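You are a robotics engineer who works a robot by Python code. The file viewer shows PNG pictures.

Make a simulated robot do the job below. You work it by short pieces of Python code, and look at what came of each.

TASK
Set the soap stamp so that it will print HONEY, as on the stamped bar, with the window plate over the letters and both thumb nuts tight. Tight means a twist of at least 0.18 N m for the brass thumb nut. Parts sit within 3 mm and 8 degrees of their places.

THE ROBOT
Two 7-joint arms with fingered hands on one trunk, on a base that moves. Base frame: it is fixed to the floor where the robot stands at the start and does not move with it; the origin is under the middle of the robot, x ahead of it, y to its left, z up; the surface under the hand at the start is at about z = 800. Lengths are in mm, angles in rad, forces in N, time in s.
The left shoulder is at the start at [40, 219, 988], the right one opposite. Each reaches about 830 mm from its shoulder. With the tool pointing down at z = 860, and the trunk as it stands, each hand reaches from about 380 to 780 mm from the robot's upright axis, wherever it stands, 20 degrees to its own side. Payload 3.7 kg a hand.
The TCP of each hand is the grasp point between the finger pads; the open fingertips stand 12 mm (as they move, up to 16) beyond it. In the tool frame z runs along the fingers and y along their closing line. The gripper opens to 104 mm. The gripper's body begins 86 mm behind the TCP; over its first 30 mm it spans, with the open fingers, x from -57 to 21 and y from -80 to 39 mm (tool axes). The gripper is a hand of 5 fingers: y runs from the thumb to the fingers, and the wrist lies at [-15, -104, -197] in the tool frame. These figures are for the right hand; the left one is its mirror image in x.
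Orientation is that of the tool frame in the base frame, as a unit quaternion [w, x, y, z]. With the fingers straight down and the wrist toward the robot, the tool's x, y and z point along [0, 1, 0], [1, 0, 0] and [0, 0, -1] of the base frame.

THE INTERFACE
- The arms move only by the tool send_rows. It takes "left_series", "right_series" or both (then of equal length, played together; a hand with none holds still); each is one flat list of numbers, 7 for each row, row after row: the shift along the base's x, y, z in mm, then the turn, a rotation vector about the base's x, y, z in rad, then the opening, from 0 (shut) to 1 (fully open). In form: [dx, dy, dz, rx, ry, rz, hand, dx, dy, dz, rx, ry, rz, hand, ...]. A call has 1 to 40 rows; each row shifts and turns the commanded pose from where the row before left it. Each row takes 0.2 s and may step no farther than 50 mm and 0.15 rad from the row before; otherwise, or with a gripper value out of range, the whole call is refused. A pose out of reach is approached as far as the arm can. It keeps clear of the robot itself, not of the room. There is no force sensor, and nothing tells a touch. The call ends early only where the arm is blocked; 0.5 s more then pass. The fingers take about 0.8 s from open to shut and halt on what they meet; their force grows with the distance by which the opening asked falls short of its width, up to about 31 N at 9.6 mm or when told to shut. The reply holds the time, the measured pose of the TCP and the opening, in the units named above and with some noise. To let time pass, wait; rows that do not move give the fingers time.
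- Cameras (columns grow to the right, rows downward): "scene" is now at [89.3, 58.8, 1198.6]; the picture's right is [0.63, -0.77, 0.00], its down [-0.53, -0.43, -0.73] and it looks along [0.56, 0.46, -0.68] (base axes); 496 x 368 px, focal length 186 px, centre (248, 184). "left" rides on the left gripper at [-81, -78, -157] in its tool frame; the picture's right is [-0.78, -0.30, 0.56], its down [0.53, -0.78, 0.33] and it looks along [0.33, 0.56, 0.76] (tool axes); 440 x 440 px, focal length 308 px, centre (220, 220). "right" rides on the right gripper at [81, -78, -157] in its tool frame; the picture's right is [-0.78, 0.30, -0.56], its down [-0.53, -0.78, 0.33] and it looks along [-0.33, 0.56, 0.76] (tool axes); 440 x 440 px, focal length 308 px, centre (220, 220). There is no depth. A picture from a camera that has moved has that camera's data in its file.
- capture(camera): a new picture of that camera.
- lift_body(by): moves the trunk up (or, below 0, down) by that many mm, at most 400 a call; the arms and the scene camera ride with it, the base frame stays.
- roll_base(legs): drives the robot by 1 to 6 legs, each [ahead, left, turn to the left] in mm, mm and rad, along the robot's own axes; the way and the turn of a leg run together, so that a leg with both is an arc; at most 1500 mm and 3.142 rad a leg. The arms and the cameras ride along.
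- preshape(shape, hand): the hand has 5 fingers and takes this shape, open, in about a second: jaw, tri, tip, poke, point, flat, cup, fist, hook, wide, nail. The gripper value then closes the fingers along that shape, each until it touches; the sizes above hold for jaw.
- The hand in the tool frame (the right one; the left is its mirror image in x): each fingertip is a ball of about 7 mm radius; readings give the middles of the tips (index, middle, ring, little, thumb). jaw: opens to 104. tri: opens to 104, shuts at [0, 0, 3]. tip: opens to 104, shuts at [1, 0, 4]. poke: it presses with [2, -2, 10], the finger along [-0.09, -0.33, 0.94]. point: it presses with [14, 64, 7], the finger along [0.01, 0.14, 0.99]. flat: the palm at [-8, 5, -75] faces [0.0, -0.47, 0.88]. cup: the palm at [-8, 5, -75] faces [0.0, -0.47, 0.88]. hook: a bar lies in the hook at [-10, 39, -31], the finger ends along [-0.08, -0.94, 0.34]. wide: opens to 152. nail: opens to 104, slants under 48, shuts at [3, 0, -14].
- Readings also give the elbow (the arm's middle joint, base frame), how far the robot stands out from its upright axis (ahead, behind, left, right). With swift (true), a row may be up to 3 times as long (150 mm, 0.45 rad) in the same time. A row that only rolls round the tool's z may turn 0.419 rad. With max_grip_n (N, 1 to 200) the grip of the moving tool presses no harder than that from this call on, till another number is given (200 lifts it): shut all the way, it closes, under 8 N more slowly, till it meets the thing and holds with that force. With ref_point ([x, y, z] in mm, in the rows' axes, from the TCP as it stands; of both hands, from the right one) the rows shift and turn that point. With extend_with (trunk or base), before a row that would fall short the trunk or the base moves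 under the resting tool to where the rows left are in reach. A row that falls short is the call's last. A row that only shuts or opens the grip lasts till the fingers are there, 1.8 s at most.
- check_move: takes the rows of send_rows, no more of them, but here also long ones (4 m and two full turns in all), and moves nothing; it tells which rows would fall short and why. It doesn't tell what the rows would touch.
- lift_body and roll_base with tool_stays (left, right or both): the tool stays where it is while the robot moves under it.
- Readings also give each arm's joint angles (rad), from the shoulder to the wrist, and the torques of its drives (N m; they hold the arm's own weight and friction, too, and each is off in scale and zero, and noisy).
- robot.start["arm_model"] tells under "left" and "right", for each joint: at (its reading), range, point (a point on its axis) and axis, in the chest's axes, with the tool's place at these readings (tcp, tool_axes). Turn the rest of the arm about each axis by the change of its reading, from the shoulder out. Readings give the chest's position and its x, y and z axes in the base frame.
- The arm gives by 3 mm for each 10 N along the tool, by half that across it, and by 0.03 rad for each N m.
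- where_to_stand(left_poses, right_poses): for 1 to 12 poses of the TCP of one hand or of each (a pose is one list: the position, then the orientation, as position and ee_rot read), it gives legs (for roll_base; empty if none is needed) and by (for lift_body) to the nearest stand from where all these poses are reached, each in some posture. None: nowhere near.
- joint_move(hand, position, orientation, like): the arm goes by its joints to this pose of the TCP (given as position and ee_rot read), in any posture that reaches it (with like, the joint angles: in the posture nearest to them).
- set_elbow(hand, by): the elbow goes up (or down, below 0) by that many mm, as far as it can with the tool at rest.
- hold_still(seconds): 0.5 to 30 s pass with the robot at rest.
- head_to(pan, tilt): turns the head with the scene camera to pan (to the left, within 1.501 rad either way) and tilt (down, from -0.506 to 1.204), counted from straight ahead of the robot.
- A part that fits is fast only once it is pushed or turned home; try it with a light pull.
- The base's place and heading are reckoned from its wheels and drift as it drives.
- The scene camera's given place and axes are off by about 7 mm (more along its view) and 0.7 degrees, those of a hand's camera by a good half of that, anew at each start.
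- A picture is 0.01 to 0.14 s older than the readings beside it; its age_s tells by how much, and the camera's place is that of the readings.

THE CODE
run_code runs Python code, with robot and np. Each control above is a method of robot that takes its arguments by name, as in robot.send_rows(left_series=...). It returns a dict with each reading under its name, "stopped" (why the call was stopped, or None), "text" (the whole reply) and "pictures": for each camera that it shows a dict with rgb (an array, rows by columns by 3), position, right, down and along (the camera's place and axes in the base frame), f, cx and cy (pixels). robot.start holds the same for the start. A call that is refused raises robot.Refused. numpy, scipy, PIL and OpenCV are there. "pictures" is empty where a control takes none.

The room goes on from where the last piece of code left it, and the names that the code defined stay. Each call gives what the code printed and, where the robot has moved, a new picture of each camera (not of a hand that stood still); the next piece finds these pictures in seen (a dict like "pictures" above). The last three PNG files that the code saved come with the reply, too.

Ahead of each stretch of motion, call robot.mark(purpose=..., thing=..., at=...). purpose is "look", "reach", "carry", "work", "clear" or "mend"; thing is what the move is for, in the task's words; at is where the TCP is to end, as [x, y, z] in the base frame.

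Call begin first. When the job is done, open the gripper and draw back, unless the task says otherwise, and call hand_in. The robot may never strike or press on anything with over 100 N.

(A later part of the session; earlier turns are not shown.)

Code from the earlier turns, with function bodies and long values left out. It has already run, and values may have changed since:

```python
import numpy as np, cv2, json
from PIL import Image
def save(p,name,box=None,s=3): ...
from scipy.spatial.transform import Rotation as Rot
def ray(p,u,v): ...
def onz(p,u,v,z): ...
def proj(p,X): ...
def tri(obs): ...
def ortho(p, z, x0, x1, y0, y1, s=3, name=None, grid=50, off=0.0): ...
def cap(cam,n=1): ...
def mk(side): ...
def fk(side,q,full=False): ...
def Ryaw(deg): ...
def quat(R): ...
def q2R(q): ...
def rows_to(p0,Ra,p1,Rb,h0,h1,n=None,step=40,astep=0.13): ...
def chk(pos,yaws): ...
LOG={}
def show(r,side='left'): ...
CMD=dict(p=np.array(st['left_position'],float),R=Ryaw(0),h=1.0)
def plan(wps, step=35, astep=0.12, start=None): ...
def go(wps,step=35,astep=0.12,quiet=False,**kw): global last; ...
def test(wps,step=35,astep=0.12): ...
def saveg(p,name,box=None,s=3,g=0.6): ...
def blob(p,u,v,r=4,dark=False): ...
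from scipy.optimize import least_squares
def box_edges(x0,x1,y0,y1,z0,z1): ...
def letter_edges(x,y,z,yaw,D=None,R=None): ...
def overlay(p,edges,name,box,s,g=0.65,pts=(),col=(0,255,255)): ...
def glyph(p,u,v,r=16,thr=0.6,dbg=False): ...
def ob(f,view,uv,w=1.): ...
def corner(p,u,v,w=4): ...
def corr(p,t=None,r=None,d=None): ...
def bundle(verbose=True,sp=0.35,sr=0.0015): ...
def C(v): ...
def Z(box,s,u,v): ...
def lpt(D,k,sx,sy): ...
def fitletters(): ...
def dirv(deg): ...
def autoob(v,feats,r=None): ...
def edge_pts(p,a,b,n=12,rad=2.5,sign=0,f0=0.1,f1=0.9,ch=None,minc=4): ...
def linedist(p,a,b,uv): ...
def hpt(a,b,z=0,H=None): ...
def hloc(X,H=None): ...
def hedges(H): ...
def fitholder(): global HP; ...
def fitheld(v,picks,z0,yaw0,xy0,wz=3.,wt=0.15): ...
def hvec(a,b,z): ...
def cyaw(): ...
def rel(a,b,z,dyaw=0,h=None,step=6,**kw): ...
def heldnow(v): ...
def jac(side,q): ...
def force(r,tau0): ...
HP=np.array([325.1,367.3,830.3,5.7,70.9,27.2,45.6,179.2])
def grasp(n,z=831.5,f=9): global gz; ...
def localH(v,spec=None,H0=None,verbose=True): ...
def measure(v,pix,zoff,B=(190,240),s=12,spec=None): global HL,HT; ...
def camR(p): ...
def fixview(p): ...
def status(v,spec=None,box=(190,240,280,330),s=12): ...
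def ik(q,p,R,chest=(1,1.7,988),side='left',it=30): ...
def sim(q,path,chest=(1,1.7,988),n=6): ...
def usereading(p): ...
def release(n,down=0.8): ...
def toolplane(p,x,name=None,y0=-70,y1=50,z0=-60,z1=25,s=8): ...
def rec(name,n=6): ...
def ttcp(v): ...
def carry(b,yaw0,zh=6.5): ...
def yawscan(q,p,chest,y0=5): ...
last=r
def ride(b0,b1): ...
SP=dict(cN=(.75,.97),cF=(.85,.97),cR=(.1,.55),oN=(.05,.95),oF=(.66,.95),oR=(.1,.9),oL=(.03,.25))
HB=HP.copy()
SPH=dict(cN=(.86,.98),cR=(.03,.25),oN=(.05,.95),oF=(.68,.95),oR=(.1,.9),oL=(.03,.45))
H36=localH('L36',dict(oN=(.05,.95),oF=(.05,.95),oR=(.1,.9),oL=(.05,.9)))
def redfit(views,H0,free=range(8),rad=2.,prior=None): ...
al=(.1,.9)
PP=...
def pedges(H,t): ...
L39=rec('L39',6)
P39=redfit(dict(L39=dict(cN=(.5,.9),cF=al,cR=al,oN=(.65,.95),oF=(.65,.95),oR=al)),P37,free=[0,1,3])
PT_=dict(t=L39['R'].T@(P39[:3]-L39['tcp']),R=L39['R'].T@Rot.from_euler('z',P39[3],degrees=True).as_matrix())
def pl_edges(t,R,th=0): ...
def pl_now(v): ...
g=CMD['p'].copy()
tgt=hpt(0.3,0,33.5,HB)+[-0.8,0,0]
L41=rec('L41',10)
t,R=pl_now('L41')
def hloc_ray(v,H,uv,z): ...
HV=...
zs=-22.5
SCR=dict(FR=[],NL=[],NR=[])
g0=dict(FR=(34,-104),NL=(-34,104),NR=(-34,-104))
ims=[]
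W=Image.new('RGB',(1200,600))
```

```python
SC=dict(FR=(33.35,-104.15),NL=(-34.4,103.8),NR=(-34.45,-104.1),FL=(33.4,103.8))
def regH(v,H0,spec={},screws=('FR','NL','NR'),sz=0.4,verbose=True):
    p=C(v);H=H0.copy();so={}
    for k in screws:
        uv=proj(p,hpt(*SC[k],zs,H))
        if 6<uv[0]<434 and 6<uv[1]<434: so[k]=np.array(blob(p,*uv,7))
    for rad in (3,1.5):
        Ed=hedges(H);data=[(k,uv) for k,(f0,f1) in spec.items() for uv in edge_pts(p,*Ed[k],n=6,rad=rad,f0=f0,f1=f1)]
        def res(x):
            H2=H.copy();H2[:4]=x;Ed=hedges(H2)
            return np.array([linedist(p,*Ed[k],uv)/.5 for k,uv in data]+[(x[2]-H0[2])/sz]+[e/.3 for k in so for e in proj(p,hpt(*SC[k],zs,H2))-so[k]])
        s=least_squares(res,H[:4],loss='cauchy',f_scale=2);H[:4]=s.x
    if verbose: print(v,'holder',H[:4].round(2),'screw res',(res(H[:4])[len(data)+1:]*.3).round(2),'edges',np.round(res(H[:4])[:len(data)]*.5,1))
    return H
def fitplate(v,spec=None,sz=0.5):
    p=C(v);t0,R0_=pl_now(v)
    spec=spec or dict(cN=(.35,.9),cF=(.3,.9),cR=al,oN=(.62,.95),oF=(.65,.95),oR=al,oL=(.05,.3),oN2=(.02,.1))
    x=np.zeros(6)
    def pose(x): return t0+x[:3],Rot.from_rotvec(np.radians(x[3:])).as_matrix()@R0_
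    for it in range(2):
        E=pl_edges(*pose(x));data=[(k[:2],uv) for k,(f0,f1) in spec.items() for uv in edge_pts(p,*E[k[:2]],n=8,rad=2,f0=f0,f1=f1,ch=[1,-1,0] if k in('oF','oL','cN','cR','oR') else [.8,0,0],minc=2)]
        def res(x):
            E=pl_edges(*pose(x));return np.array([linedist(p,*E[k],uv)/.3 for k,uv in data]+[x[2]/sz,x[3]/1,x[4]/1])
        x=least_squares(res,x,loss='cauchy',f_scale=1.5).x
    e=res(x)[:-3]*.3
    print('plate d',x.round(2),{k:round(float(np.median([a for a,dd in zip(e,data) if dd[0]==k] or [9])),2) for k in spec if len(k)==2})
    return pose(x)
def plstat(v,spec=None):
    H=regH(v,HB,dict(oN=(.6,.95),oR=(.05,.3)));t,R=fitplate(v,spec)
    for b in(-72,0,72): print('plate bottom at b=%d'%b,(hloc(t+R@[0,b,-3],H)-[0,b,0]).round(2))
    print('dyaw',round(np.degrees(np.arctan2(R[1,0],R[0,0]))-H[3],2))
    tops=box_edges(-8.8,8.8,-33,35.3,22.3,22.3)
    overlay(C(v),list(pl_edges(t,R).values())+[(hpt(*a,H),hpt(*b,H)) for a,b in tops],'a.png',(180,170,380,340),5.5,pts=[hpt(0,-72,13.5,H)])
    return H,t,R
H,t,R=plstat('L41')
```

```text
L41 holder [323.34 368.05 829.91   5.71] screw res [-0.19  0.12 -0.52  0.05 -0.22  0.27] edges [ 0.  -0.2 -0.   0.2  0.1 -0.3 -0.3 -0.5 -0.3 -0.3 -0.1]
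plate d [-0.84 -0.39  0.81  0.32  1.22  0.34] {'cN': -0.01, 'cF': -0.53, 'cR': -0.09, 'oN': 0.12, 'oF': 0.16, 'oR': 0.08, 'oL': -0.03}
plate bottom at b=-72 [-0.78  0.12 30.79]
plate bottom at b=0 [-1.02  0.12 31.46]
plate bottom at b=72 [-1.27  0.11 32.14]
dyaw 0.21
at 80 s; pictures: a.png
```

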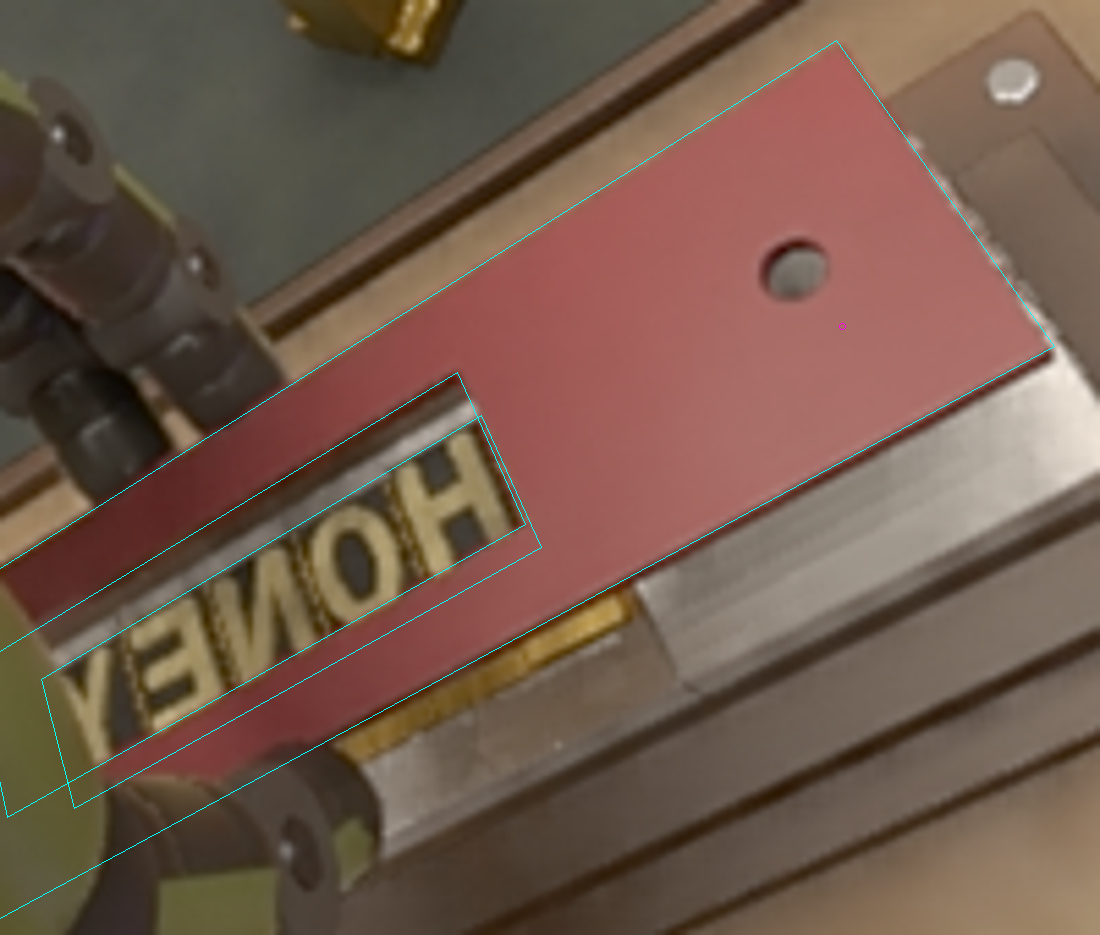

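```python
tau0=np.array(last['left_joint torques'])
r=rel(0.7,0.8,-6.3,dyaw=-0.15,step=3.3);print(force(r,tau0))
L42=rec('L42',10);H,t,R=plstat('L42');saveg(L42,'b.png',(185,225,295,320),10,.7)
```

```text
t 81.2 stopped None pos [325.7, 370.6, 859.7] yaw 5.9 zax [ 0.    -0.003 -1.   ] w 35.1
 tips [[-8.4, 23.9, 3.8], [7.5, 24.5, 3.3], [24.4, -4.9, -65.3], [36.5, -5.4, -71.5], [-0.4, -25.6, 3.4]] 
 q [0.302, 1.717, -0.12, 2.241, 1.332, -1.164, 0.836] elbow [-29.9, 534.4, 1039.7] 
 tau [5.32, 12.83, 7.85, -0.99, -0.66, 0.55, 0.05] chest [-72.0, 2.3, 988.4] base [-71.7, 0.2, -0.002]
[ 2.7 -1.7 -2.3]
L42 holder [324.4  368.93 830.52   5.8 ] screw res [-0.17  0.47 -0.09  0.06 -0.44  0.27] edges [ 0.3 -0.1  0.   0.3  0.  -0.1 -0.4 -0.2 -0.4 -0.2 -0.5 -0.4]
plate d [-0.7  -0.27  0.58  0.45  1.01  0.37] {'cN': -0.0, 'cF': -0.55, 'cR': -0.08, 'oN': 0.15, 'oF': 0.2, 'oR': 0.1, 'oL': -0.01}
plate bottom at b=-72 [ 0.51  1.36 25.06]
plate bottom at b=0 [ 0.19  1.35 25.93]
plate bottom at b=72 [-0.12  1.35 26.79]
dyaw 0.26
at 81 s; pictures: scene, left, a.png, b.png
```

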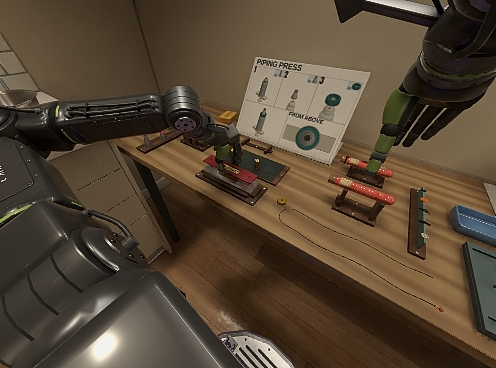

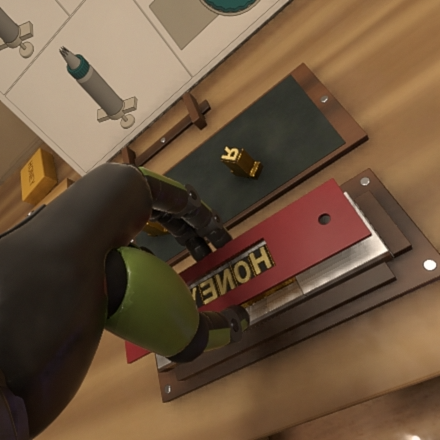

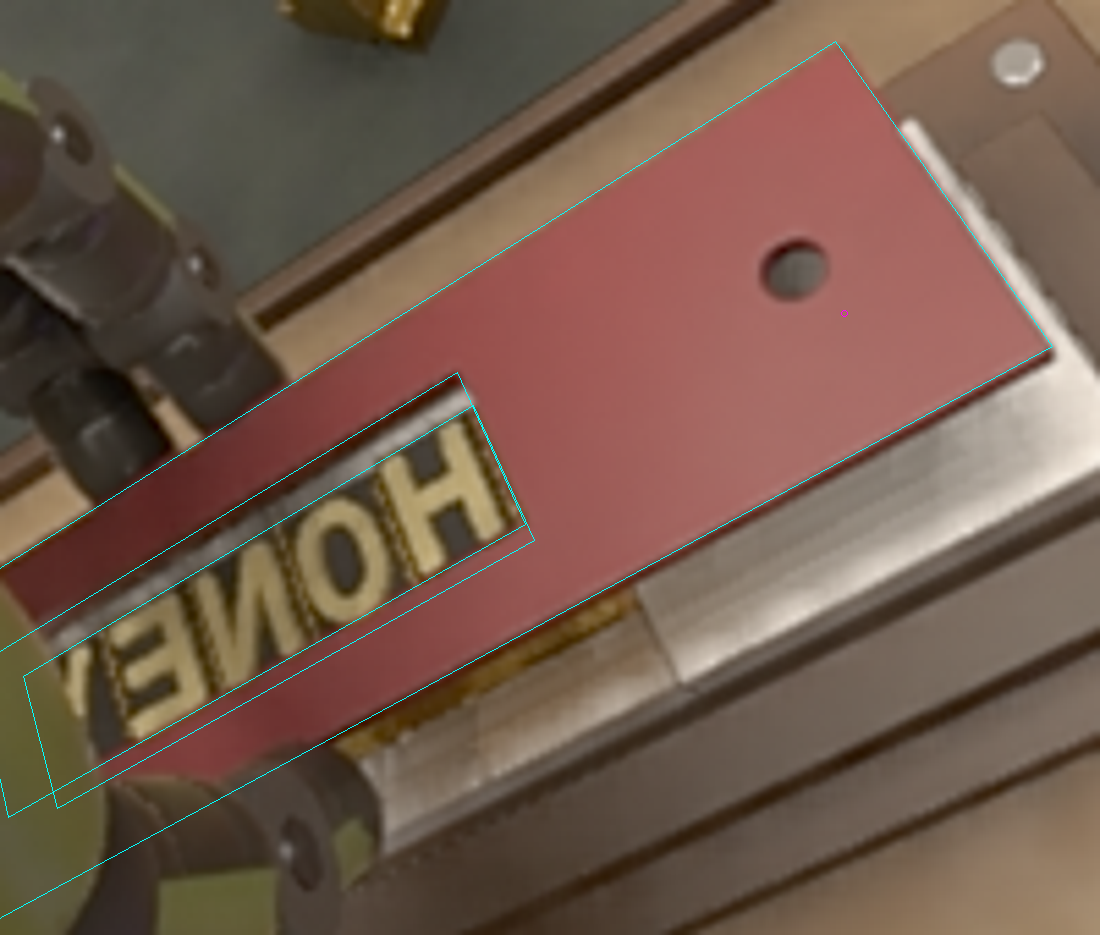

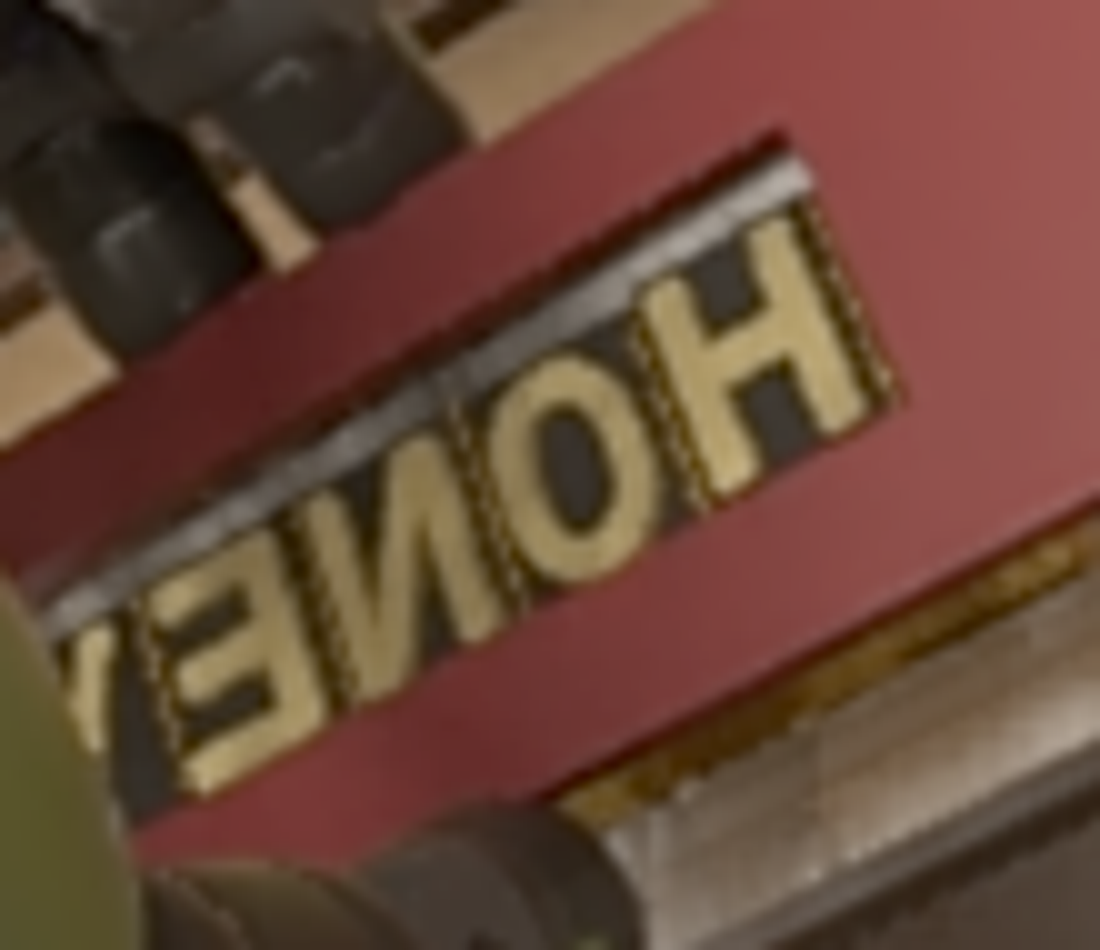

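```python
tau0=np.array(last['left_joint torques']);p0=CMD['p'].copy()
r=go([(p0+hvec(-0.4,-0.4,-2),cyaw()-0.2,0,2),(p0+hvec(-0.4,-0.7,-10.5),None,0,2.2)]);print(force(r,tau0))
L43=rec('L43',10);H,t,R=plstat('L43',dict(cF=(.3,.9),oN=(.62,.95),oF=(.65,.95),oR=al,oL=(.05,.3),oN2=(.02,.1)));saveg(L43,'b.png',(180,170,380,340),5.5,.7)
```

```text
t 82.8 stopped None pos [323.6, 370.3, 847.5] yaw 5.9 zax [ 0.    -0.003 -1.   ] w 35.0
 tips [[-8.4, 23.9, 3.8], [7.5, 24.5, 3.3], [24.4, -4.9, -65.3], [36.5, -5.4, -71.5], [-0.4, -25.6, 3.4]] 
 q [0.318, 1.723, -0.182, 2.257, 1.299, -1.129, 0.859] elbow [-24.6, 533.3, 1037.3] 
 tau [5.59, 12.76, 7.53, -0.99, -0.6, 0.62, 0.04] chest [-72.0, 2.3, 988.4] base [-71.7, 0.2, -0.002]
[ 0.1 -0.1 -0.1]
L43 holder [323.34 369.81 829.72   5.64] screw res [-0.19  0.43 -0.51  0.13 -0.33  0.5 ] edges [ 0.2  0.1  0.1  0.1  0.1  0.1 -0.4 -0.4 -0.4 -0.4 -0.6 -0.5]
plate d [-0.51 -0.27  0.03  0.81  0.81  0.54] {'cF': -0.56, 'oN': 0.0, 'oF': 0.08, 'oR': 0.08, 'oL': -0.02}
plate bottom at b=-72 [-0.14  0.29 12.74]
plate bottom at b=0 [-0.75  0.28 13.96]
plate bottom at b=72 [-1.37  0.26 15.19]
dyaw 0.51
at 83 s; pictures: scene, left, a.png, b.png
```

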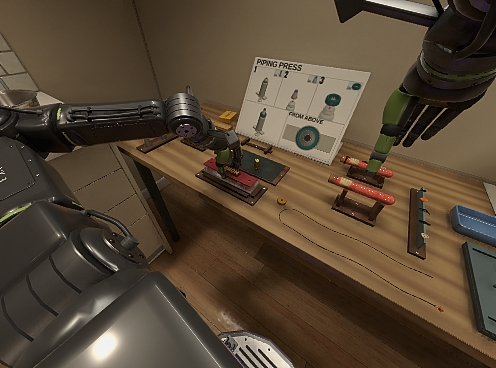

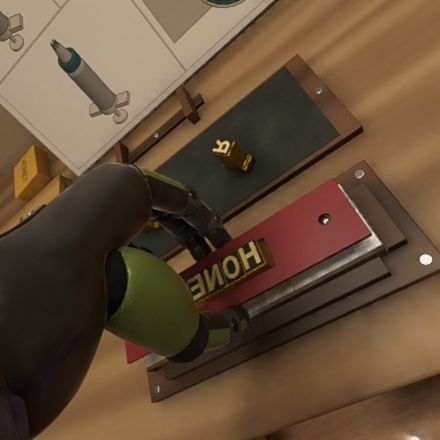

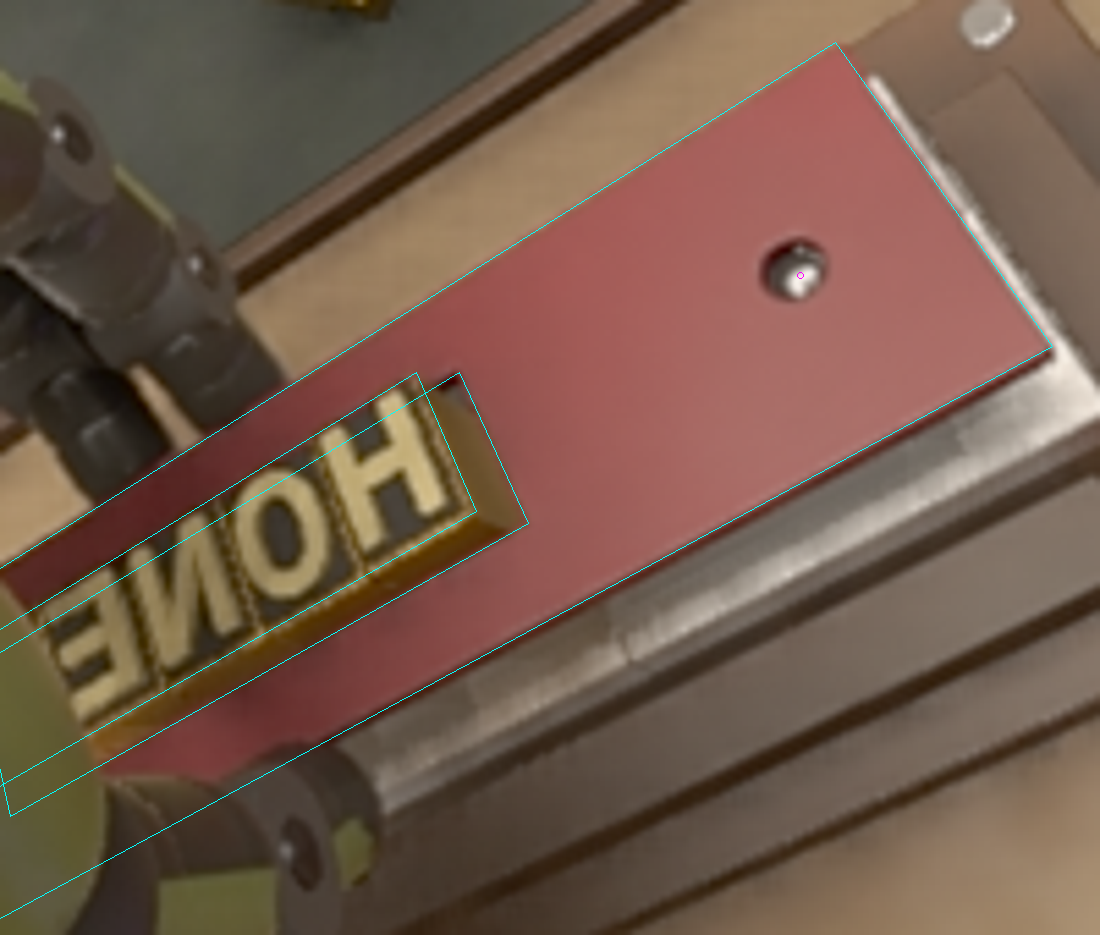

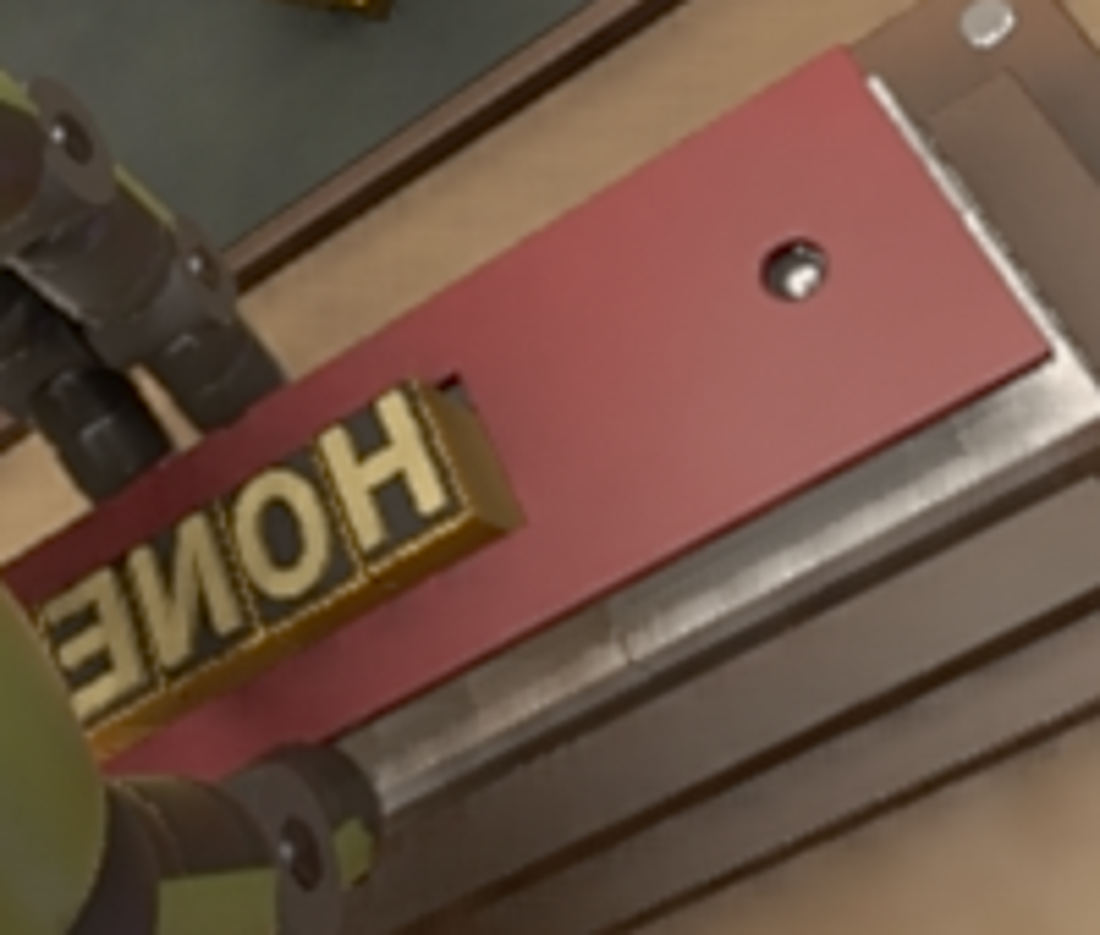

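```python
tau0=np.array(last['left_joint torques']);p0=CMD['p'].copy()
r=go([(p0+hvec(0.3,-0.1,-1.5),cyaw()-0.2,0,2),(p0+hvec(0.3,-0.1,-8.5),None,0,1.8)]);print(force(r,tau0))
L44=rec('L44',8);H,t,R=plstat('L44',dict(oN=(.62,.95),oF=(.65,.95),oR=al,oL=(.05,.3),oN2=(.02,.1)))
S=cap('scene',4);save(S,'b.png',(190,130,280,210),11)
```

```text
t 84.3 stopped None pos [324.1, 369.4, 839.7] yaw 5.7 zax [ 0.004 -0.001 -1.   ] w 35.0
 tips [[-8.4, 23.9, 3.8], [7.5, 24.5, 3.3], [24.4, -4.9, -65.3], [36.5, -5.4, -71.5], [-0.4, -25.6, 3.4]] 
 q [0.318, 1.721, -0.213, 2.262, 1.271, -1.105, 0.867] elbow [-28.5, 533.3, 1034.7] 
 tau [5.85, 12.66, 7.49, -0.74, -0.38, 0.8, 0.04] chest [-72.0, 2.4, 988.4] base [-71.7, 0.2, -0.002]
[-0.3 -0.8  0.4]
L44 holder [322.77 369.59 830.37   5.78] screw res [-0.52  0.13 -0.18 -0.04 -0.4   0.35] edges [-0.1 -0.1  0.1 -0.  -0.  -0.  -0.4 -0.4 -0.4 -0.4 -0.3 -0.5]
plate d [-0.15 -0.05  0.18  1.14  0.78  0.14] {'oN': 0.01, 'oF': 0.0, 'oR': -0.01, 'oL': 0.02}
plate bottom at b=-72 [ 0.12 -0.27  3.83]
plate bottom at b=0 [ 0.65 -0.3   5.66]
plate bottom at b=72 [ 1.18 -0.32  7.5 ]
dyaw -0.41
at 84 s; pictures: scene, left, a.png, b.png
```

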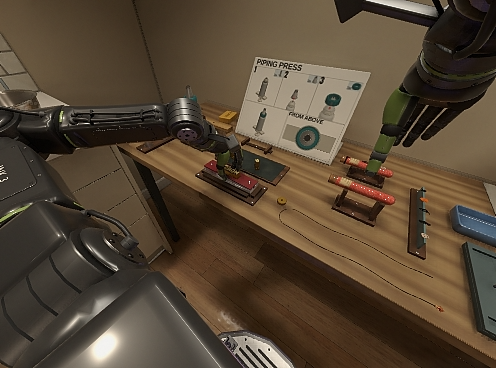

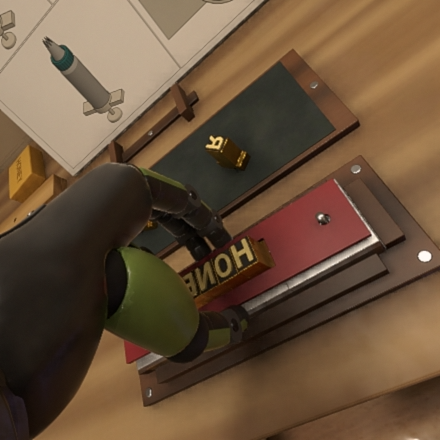

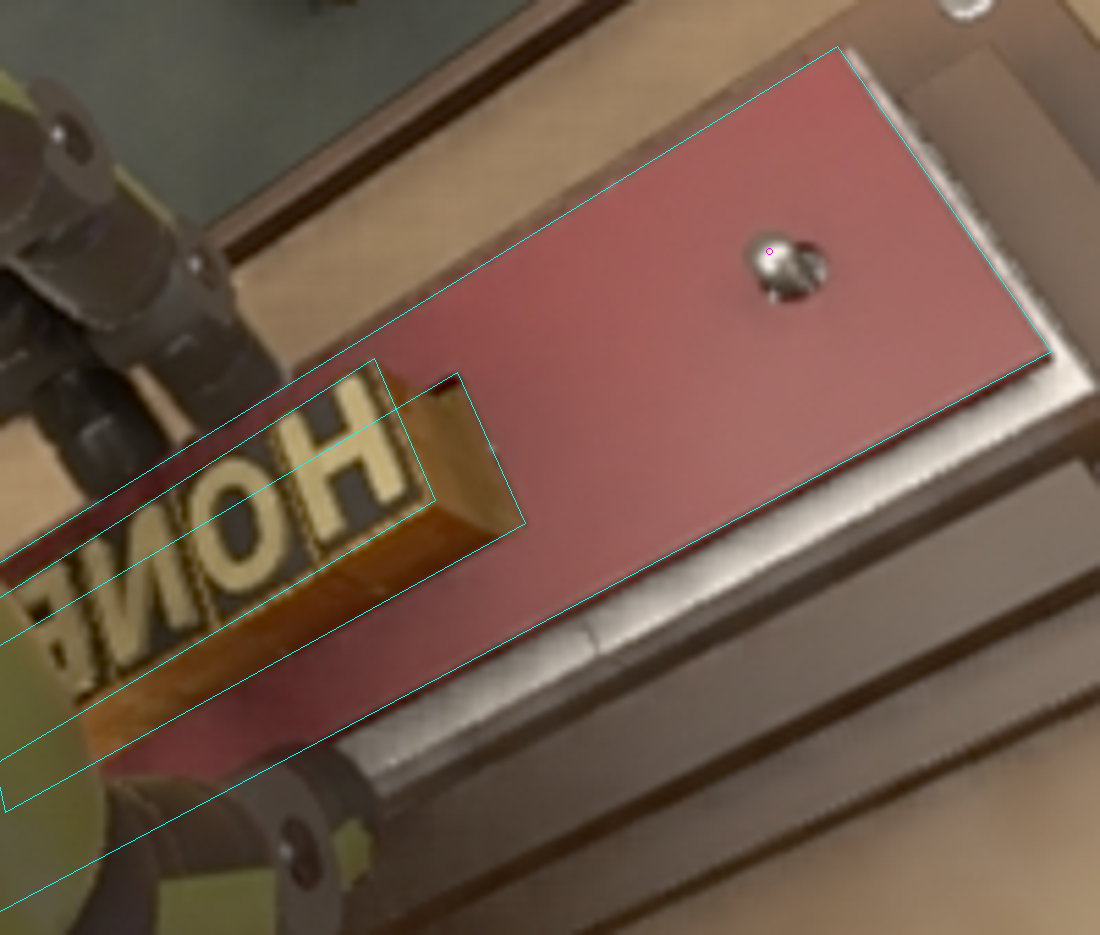

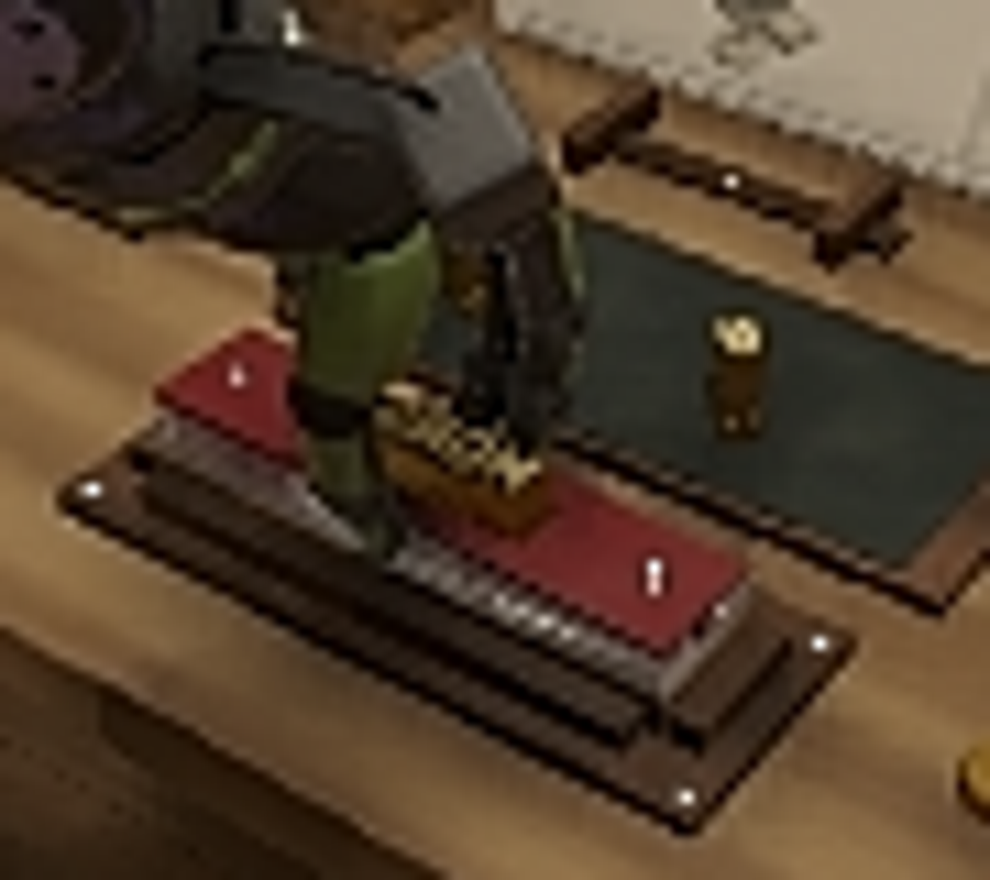

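```python
p0=CMD['p'].copy()
robot.mark(purpose='clear',thing='window plate',at=(p0+[0,0,42]).tolist())
r=go([(p0+[0,0,-1.2],None,0),(None,None,0.48)],quiet=True)
r=go([(p0+[0,0,14],None,0.48,15),(p0+[0,0,42],None,0.48,28)])
L45=rec('L45',8);H45=regH('L45',HB,dict(oN=(.6,.95),oR=(.05,.3)))
Pn=PP.copy();Pn[:4]=H45[:4]+[0,0,3,0]
overlay(C('L45'),list(hedges(Pn).values()),'a.png',(170,190,430,400),4,pts=[hpt(0,b,13.5,H45) for b in(-72,72)])
ims=[]
for v in ['L7','L9','L30','L32','L33','L34']:
    c=proj(C(v),[349,210,808]).astype(int);box=(c[0]-30,c[1]-30,c[0]+30,c[1]+30);print(v,box)
    ims.append(overlay(C(v),[],None,box,7,g=.7))
W=Image.new('RGB',(1260,840))
for i,im in enumerate(ims): W.paste(im,(420*(i%3),420*(i//3)))
W.save('b.png')
```

```text
t 86.8 stopped None pos [324.5, 369.2, 881.6] yaw 5.7 zax [ 0.004 -0.001 -1.   ] w 49.8
 tips [[-9.2, 31.6, 4.1], [8.6, 31.9, 4.9], [24.2, -7.3, -54.0], [35.5, -8.1, -61.9], [0.0, -32.7, 3.3]] 
 q [0.248, 1.726, 0.007, 2.227, 1.393, -1.211, 0.81] elbow [-21.9, 533.1, 1039.9] 
 tau [5.35, 14.02, 7.52, -1.23, -0.45, 0.66, 0.07] chest [-72.1, 2.1, 988.4] base [-71.7, 0.2, -0.002]
L45 holder [323.09 369.27 830.53   5.73] screw res [-0.25  0.22 -0.07 -0.01 -0.31  0.17] edges [ 0.2 -0.1  0.1 -0.1  0.  -0.2 -0.2 -0.4 -0.4 -0.2 -0.4 -0.2]
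L7 (np.int64(287), np.int64(112), np.int64(347), np.int64(172))
L9 (np.int64(275), np.int64(90), np.int64(335), np.int64(150))
L30 (np.int64(311), np.int64(54), np.int64(371), np.int64(114))
L32 (np.int64(298), np.int64(45), np.int64(358), np.int64(105))
L33 (np.int64(396), np.int64(157), np.int64(456), np.int64(217))
L34 (np.int64(398), np.int64(145), np.int64(458), np.int64(205))
at 87 s; pictures: scene, left, a.png, b.png
```

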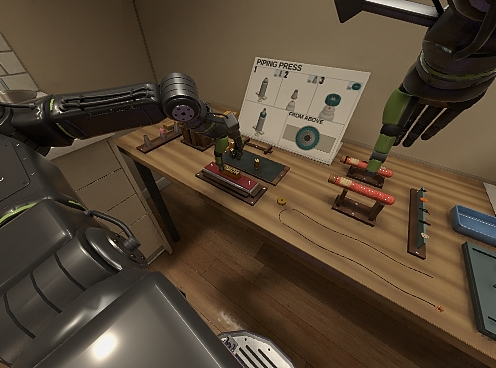

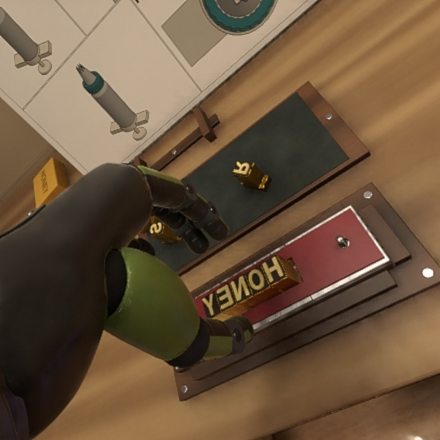

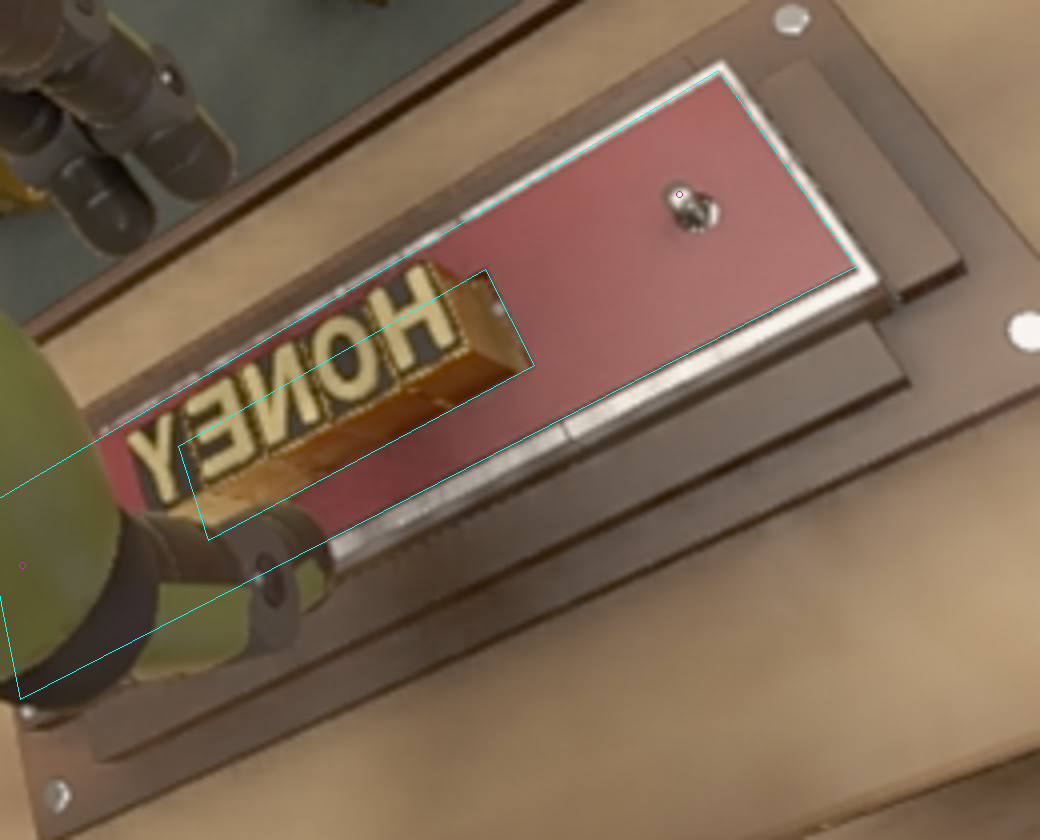

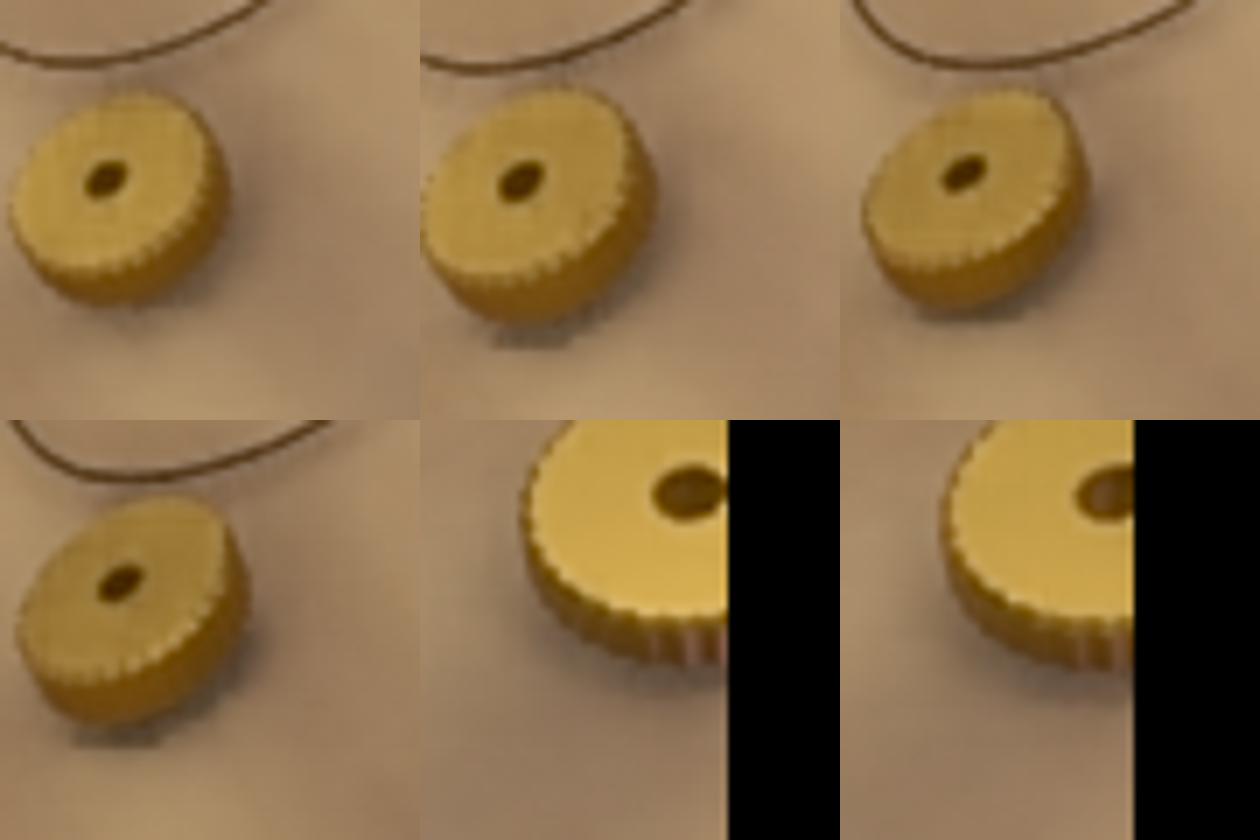

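```python
HB[:4]=[323.5,369.1,830.3,5.75]
def shifted(v,H):
    p=dict(C(v));p['position']=p['position']+(HB[:3]-H[:3]);return p
HV['L9']=localH('L9',dict(oF=(.65,.95),oR=(.3,.9)),HP)
cams={v:shifted(v,HV[v]) for v in ['L7','L9','L30','L33']}
hs={'L7':(287+105/7,112+179/7),'L9':(275+100/7,90+181/7),'L30':(311+124/7,54+173/7),'L33':(396+268/7,157+73/7)}
hs={v:blob(LOG[v],*uv,5,True) if v!='L33' else uv for v,uv in hs.items()}
N1,e=tri([(cams[v],*hs[v]) for v in hs]);print(N1,e)
def circ(c,r,n=36,R=np.eye(3)):
    a=np.linspace(0,2*np.pi,n+1);P_=[np.array(c)+R@[r*np.cos(x),r*np.sin(x),0] for x in a];return list(zip(P_[:-1],P_[1:]))
ims=[]
for v in cams:
    c=proj(cams[v],N1-[0,0,4]).astype(int);box=(c[0]-28,c[1]-28,c[0]+28,c[1]+28)
    ims.append(overlay(cams[v],circ(N1,13)+circ(N1-[0,0,10],13)+circ(N1,2.75),None,box,10,g=.7))
W=Image.new('RGB',(1120,1120))
for i,im in enumerate(ims): W.paste(im,(560*(i%2),560*(i//2)))
W.save('a.png')
```

```text
L9 local holder [323.73 368.39 830.82   5.78] {'oF': -0.06, 'oR': -0.0}
[356.32377713 200.21584478 811.72147311] [array([ 0. , -0.1]), array([-0.3, -0.2]), array([-0.2,  0.3]), array([-0.1,  0.5])]
at 87 s; pictures: a.png
```

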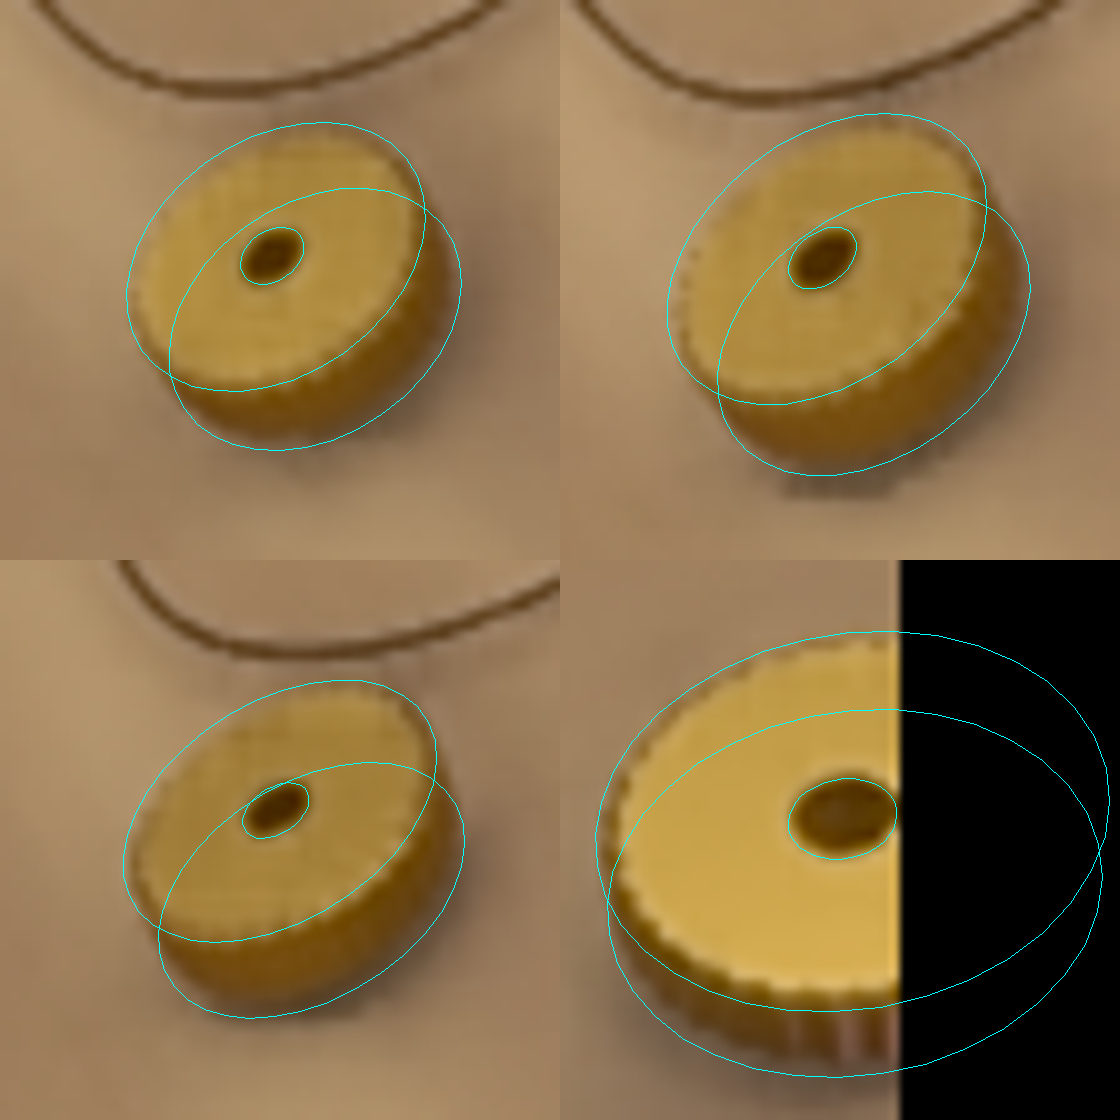

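```python
ortho(cams['L7'],802,290,420,140,270,6,'a.png',off=.5,grid=20)
SR=hpt(0,-72,0,HB);SL=hpt(0,72,0,HB);print(SR,SL)
n1=N1*[1,1,0]
base=[([345,260,880],-12,0.4),(n1+[0,0,845],-20,0.4),(n1+[0,0,812.5],-20,0.4),(n1+[0,0,860],-20,0),(SR+[0,0,30],40,0)]
for y0,y1 in [(60,-60),(90,-90),(110,-110)]:
    w=base[:-1]+[(SR+[0,0,30],y0,0),(SR+[0,0,18],y0,0),(None,0,0),(None,y1,0)]
    rows,end=plan(w,150,0.4);print(y0,y1,len(rows)//7,robot.check_move(left_series=rows)['text'][:400])
q=sim(last['left_joint angles'],[(w[0],w[1]) for w in base],np.array([-72,2.1,988.4]))
q=sim(q,[(SR+[0,0,18],y) for y in(90,45,0,-45,-90,-110)],np.array([-72,2.1,988.4]))
```

```text
[330.71354044 297.46226669 830.3       ] [316.28645956 440.73773331 830.3       ]
60 -60 15 every row is in reach
left fingertips at the last pose, as now bent (base frame): [[340.0, 265.0, 845.0], [355.0, 274.0, 845.0], [349.0, 316.0, 904.0], [358.0, 322.0, 911.0], [315.0, 326.0, 846.0]]
90 -90 18 every row is in reach
left fingertips at the last pose, as now bent (base frame): [[323.0, 265.0, 846.0], [341.0, 265.0, 846.0], [356.0, 304.0, 904.0], [367.0, 305.0, 911.0], [331.0, 330.0, 846.0]]
110 -110 21 every row is in reach
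left fingertips at the last pose, as now bent (base frame): [[312.0, 270.0, 845.0], [329.0, 264.0, 845.0], [357.0, 296.0, 904.0], [368.0, 293.0, 911.0], [342.0, 328.0, 846.0]]
[345, 260, 880] -12 q [-0.32  2.08  0.44  2.24  1.53 -0.83  0.84] elbow [  35.  491. 1139.] wrist [ 246.  296. 1077.] err 0.0
[356.32377713 200.21584478 845.        ] -20 q [-0.55  2.26  0.54  2.24  1.39 -0.66  0.98] elbow [  92.  457. 1160.] wrist [ 263.  250. 1042.] err 0.0
[356.32377713 200.21584478 812.5       ] -20 q [-0.65  2.26  0.53  2.26  1.21 -0.64  1.11] elbow [ 107.  458. 1146.] wrist [ 263.  250. 1010.] err 0.0
[356.32377713 200.21584478 860.        ] -20 q [-0.51  2.26  0.54  2.23  1.47 -0.67  0.92] elbow [  85.  456. 1166.] wrist [ 263.  250. 1057.] err 0.0
[330.71354044 297.46226669 860.3       ] 40 q [-0.4   2.35  0.43  2.31  1.38 -1.2   1.94] elbow [  72.  439. 1193.] wrist [ 241.  242. 1057.] err 0.0
[330.71354044 297.46226669 848.3       ] 90 q [-0.66  2.57  0.59  2.04  1.78 -1.54  2.6 ] elbow [ 148.  382. 1194.] wrist [ 316.  193. 1045.] err 0.1
[330.71354044 297.46226669 848.3       ] 45 q [-0.51  2.31  0.53  2.31  1.35 -1.31  2.04] elbow [  90.  447. 1175.] wrist [ 246.  234. 1045.] err 0.0
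[330.71354044 297.46226669 848.3       ] 0 q [-0.29  1.93  0.36  2.32  1.29 -0.99  1.06] elbow [  19.  514. 1097.] wrist [ 226.  312. 1046.] err 0.0
[330.71354044 297.46226669 848.3       ] -45 q [-0.35  1.8   0.4   2.07  1.95 -0.88 -0.27] elbow [  12.  526. 1060.] wrist [ 267.  382. 1046.] err 0.0
[330.71354044 297.46226669 848.3       ] -90 q [-0.73  1.99  0.67  1.74  2.5  -1.2  -1.32] elbow [  73.  503. 1085.] wrist [ 346.  402. 1046.] err 0.0
[330.71354044 297.46226669 848.3       ] -110 q [-0.85  2.1   0.74  1.62  2.57 -1.39 -1.64] elbow [ 107.  485. 1093.] wrist [ 381.  390. 1046.] err 0.0
at 87 s; pictures: scene, a.png
```

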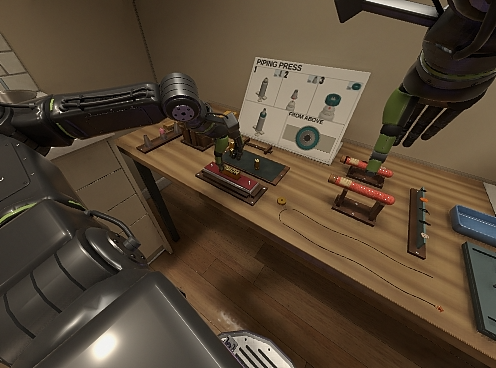

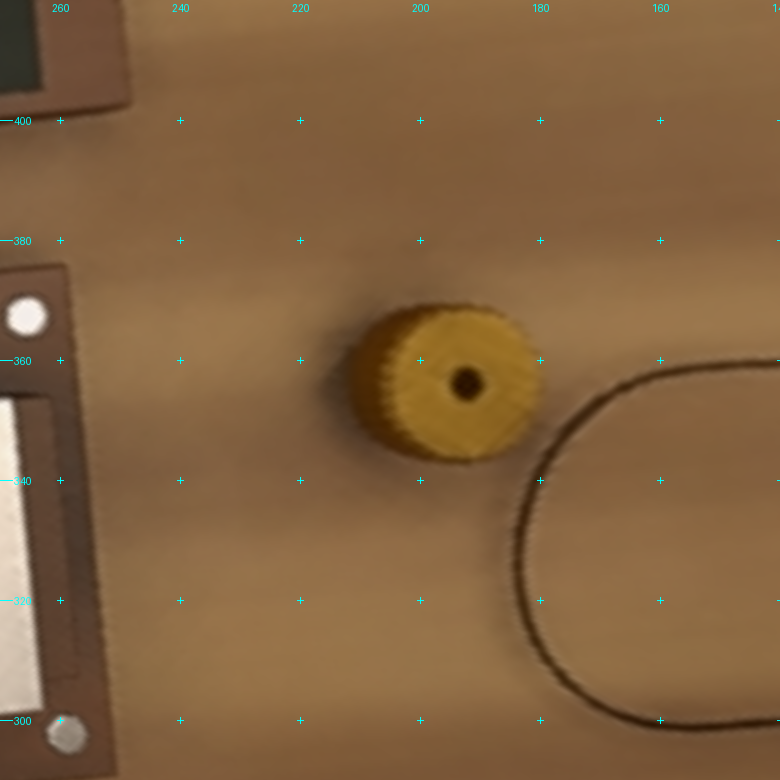

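```python
robot.mark(purpose='reach',thing='brass thumb nut',at=(n1+[0,0,838]).tolist())
r=go([([345,260,876],-5,0.40,38),(n1+[0,4,850],-10,0.40,33),(n1+[0,0,836],-10,0.40,15)])
L46=rec('L46',8)
ND=dict(r=12.3,h=9.5)
def nutfit(v,z,guess,r=4.2):
    p=C(v);uv=proj(p,[guess[0],guess[1],z]);k=308/((np.array([guess[0],guess[1],z])-p['position'])@p['along'])
    b=blob(p,*uv,r*k*1.3,True);b=blob(p,*b,r*k,True);return onz(p,*b,z),b
X,b=nutfit('L46',811.7,N1);print(X,b)
def nut_edges(X,R=np.eye(3)): return circ(X,ND['r'],R=R)+circ(X-R@[0,0,ND['h']],ND['r'],R=R)+circ(X,2.5,R=R)
overlay(C('L46'),nut_edges(X),'a.png',(180,220,300,350),8)
```

```text
t 88.5 stopped None pos [356.0, 201.1, 838.4] yaw -9.8 zax [ 0.001 -0.004 -1.   ] w 42.3
 tips [[-8.7, 28.3, 3.8], [8.7, 28.0, 4.1], [24.2, -7.3, -54.0], [36.7, -8.7, -61.8], [-0.1, -29.4, 3.5]] 
 q [-0.562, 2.318, 0.545, 2.281, 1.255, -0.745, 1.306] elbow [101.8, 446.1, 1167.2] 
 tau [10.23, 5.52, 6.21, -1.98, -0.58, 0.11, 0.07] chest [-71.5, 1.8, 988.4] base [-71.6, 0.2, -0.002]
[355.62312365 201.0126551  811.7       ] (np.float64(241.31858792494157), np.float64(285.7389378328605))
at 89 s; pictures: scene, left, a.png
```

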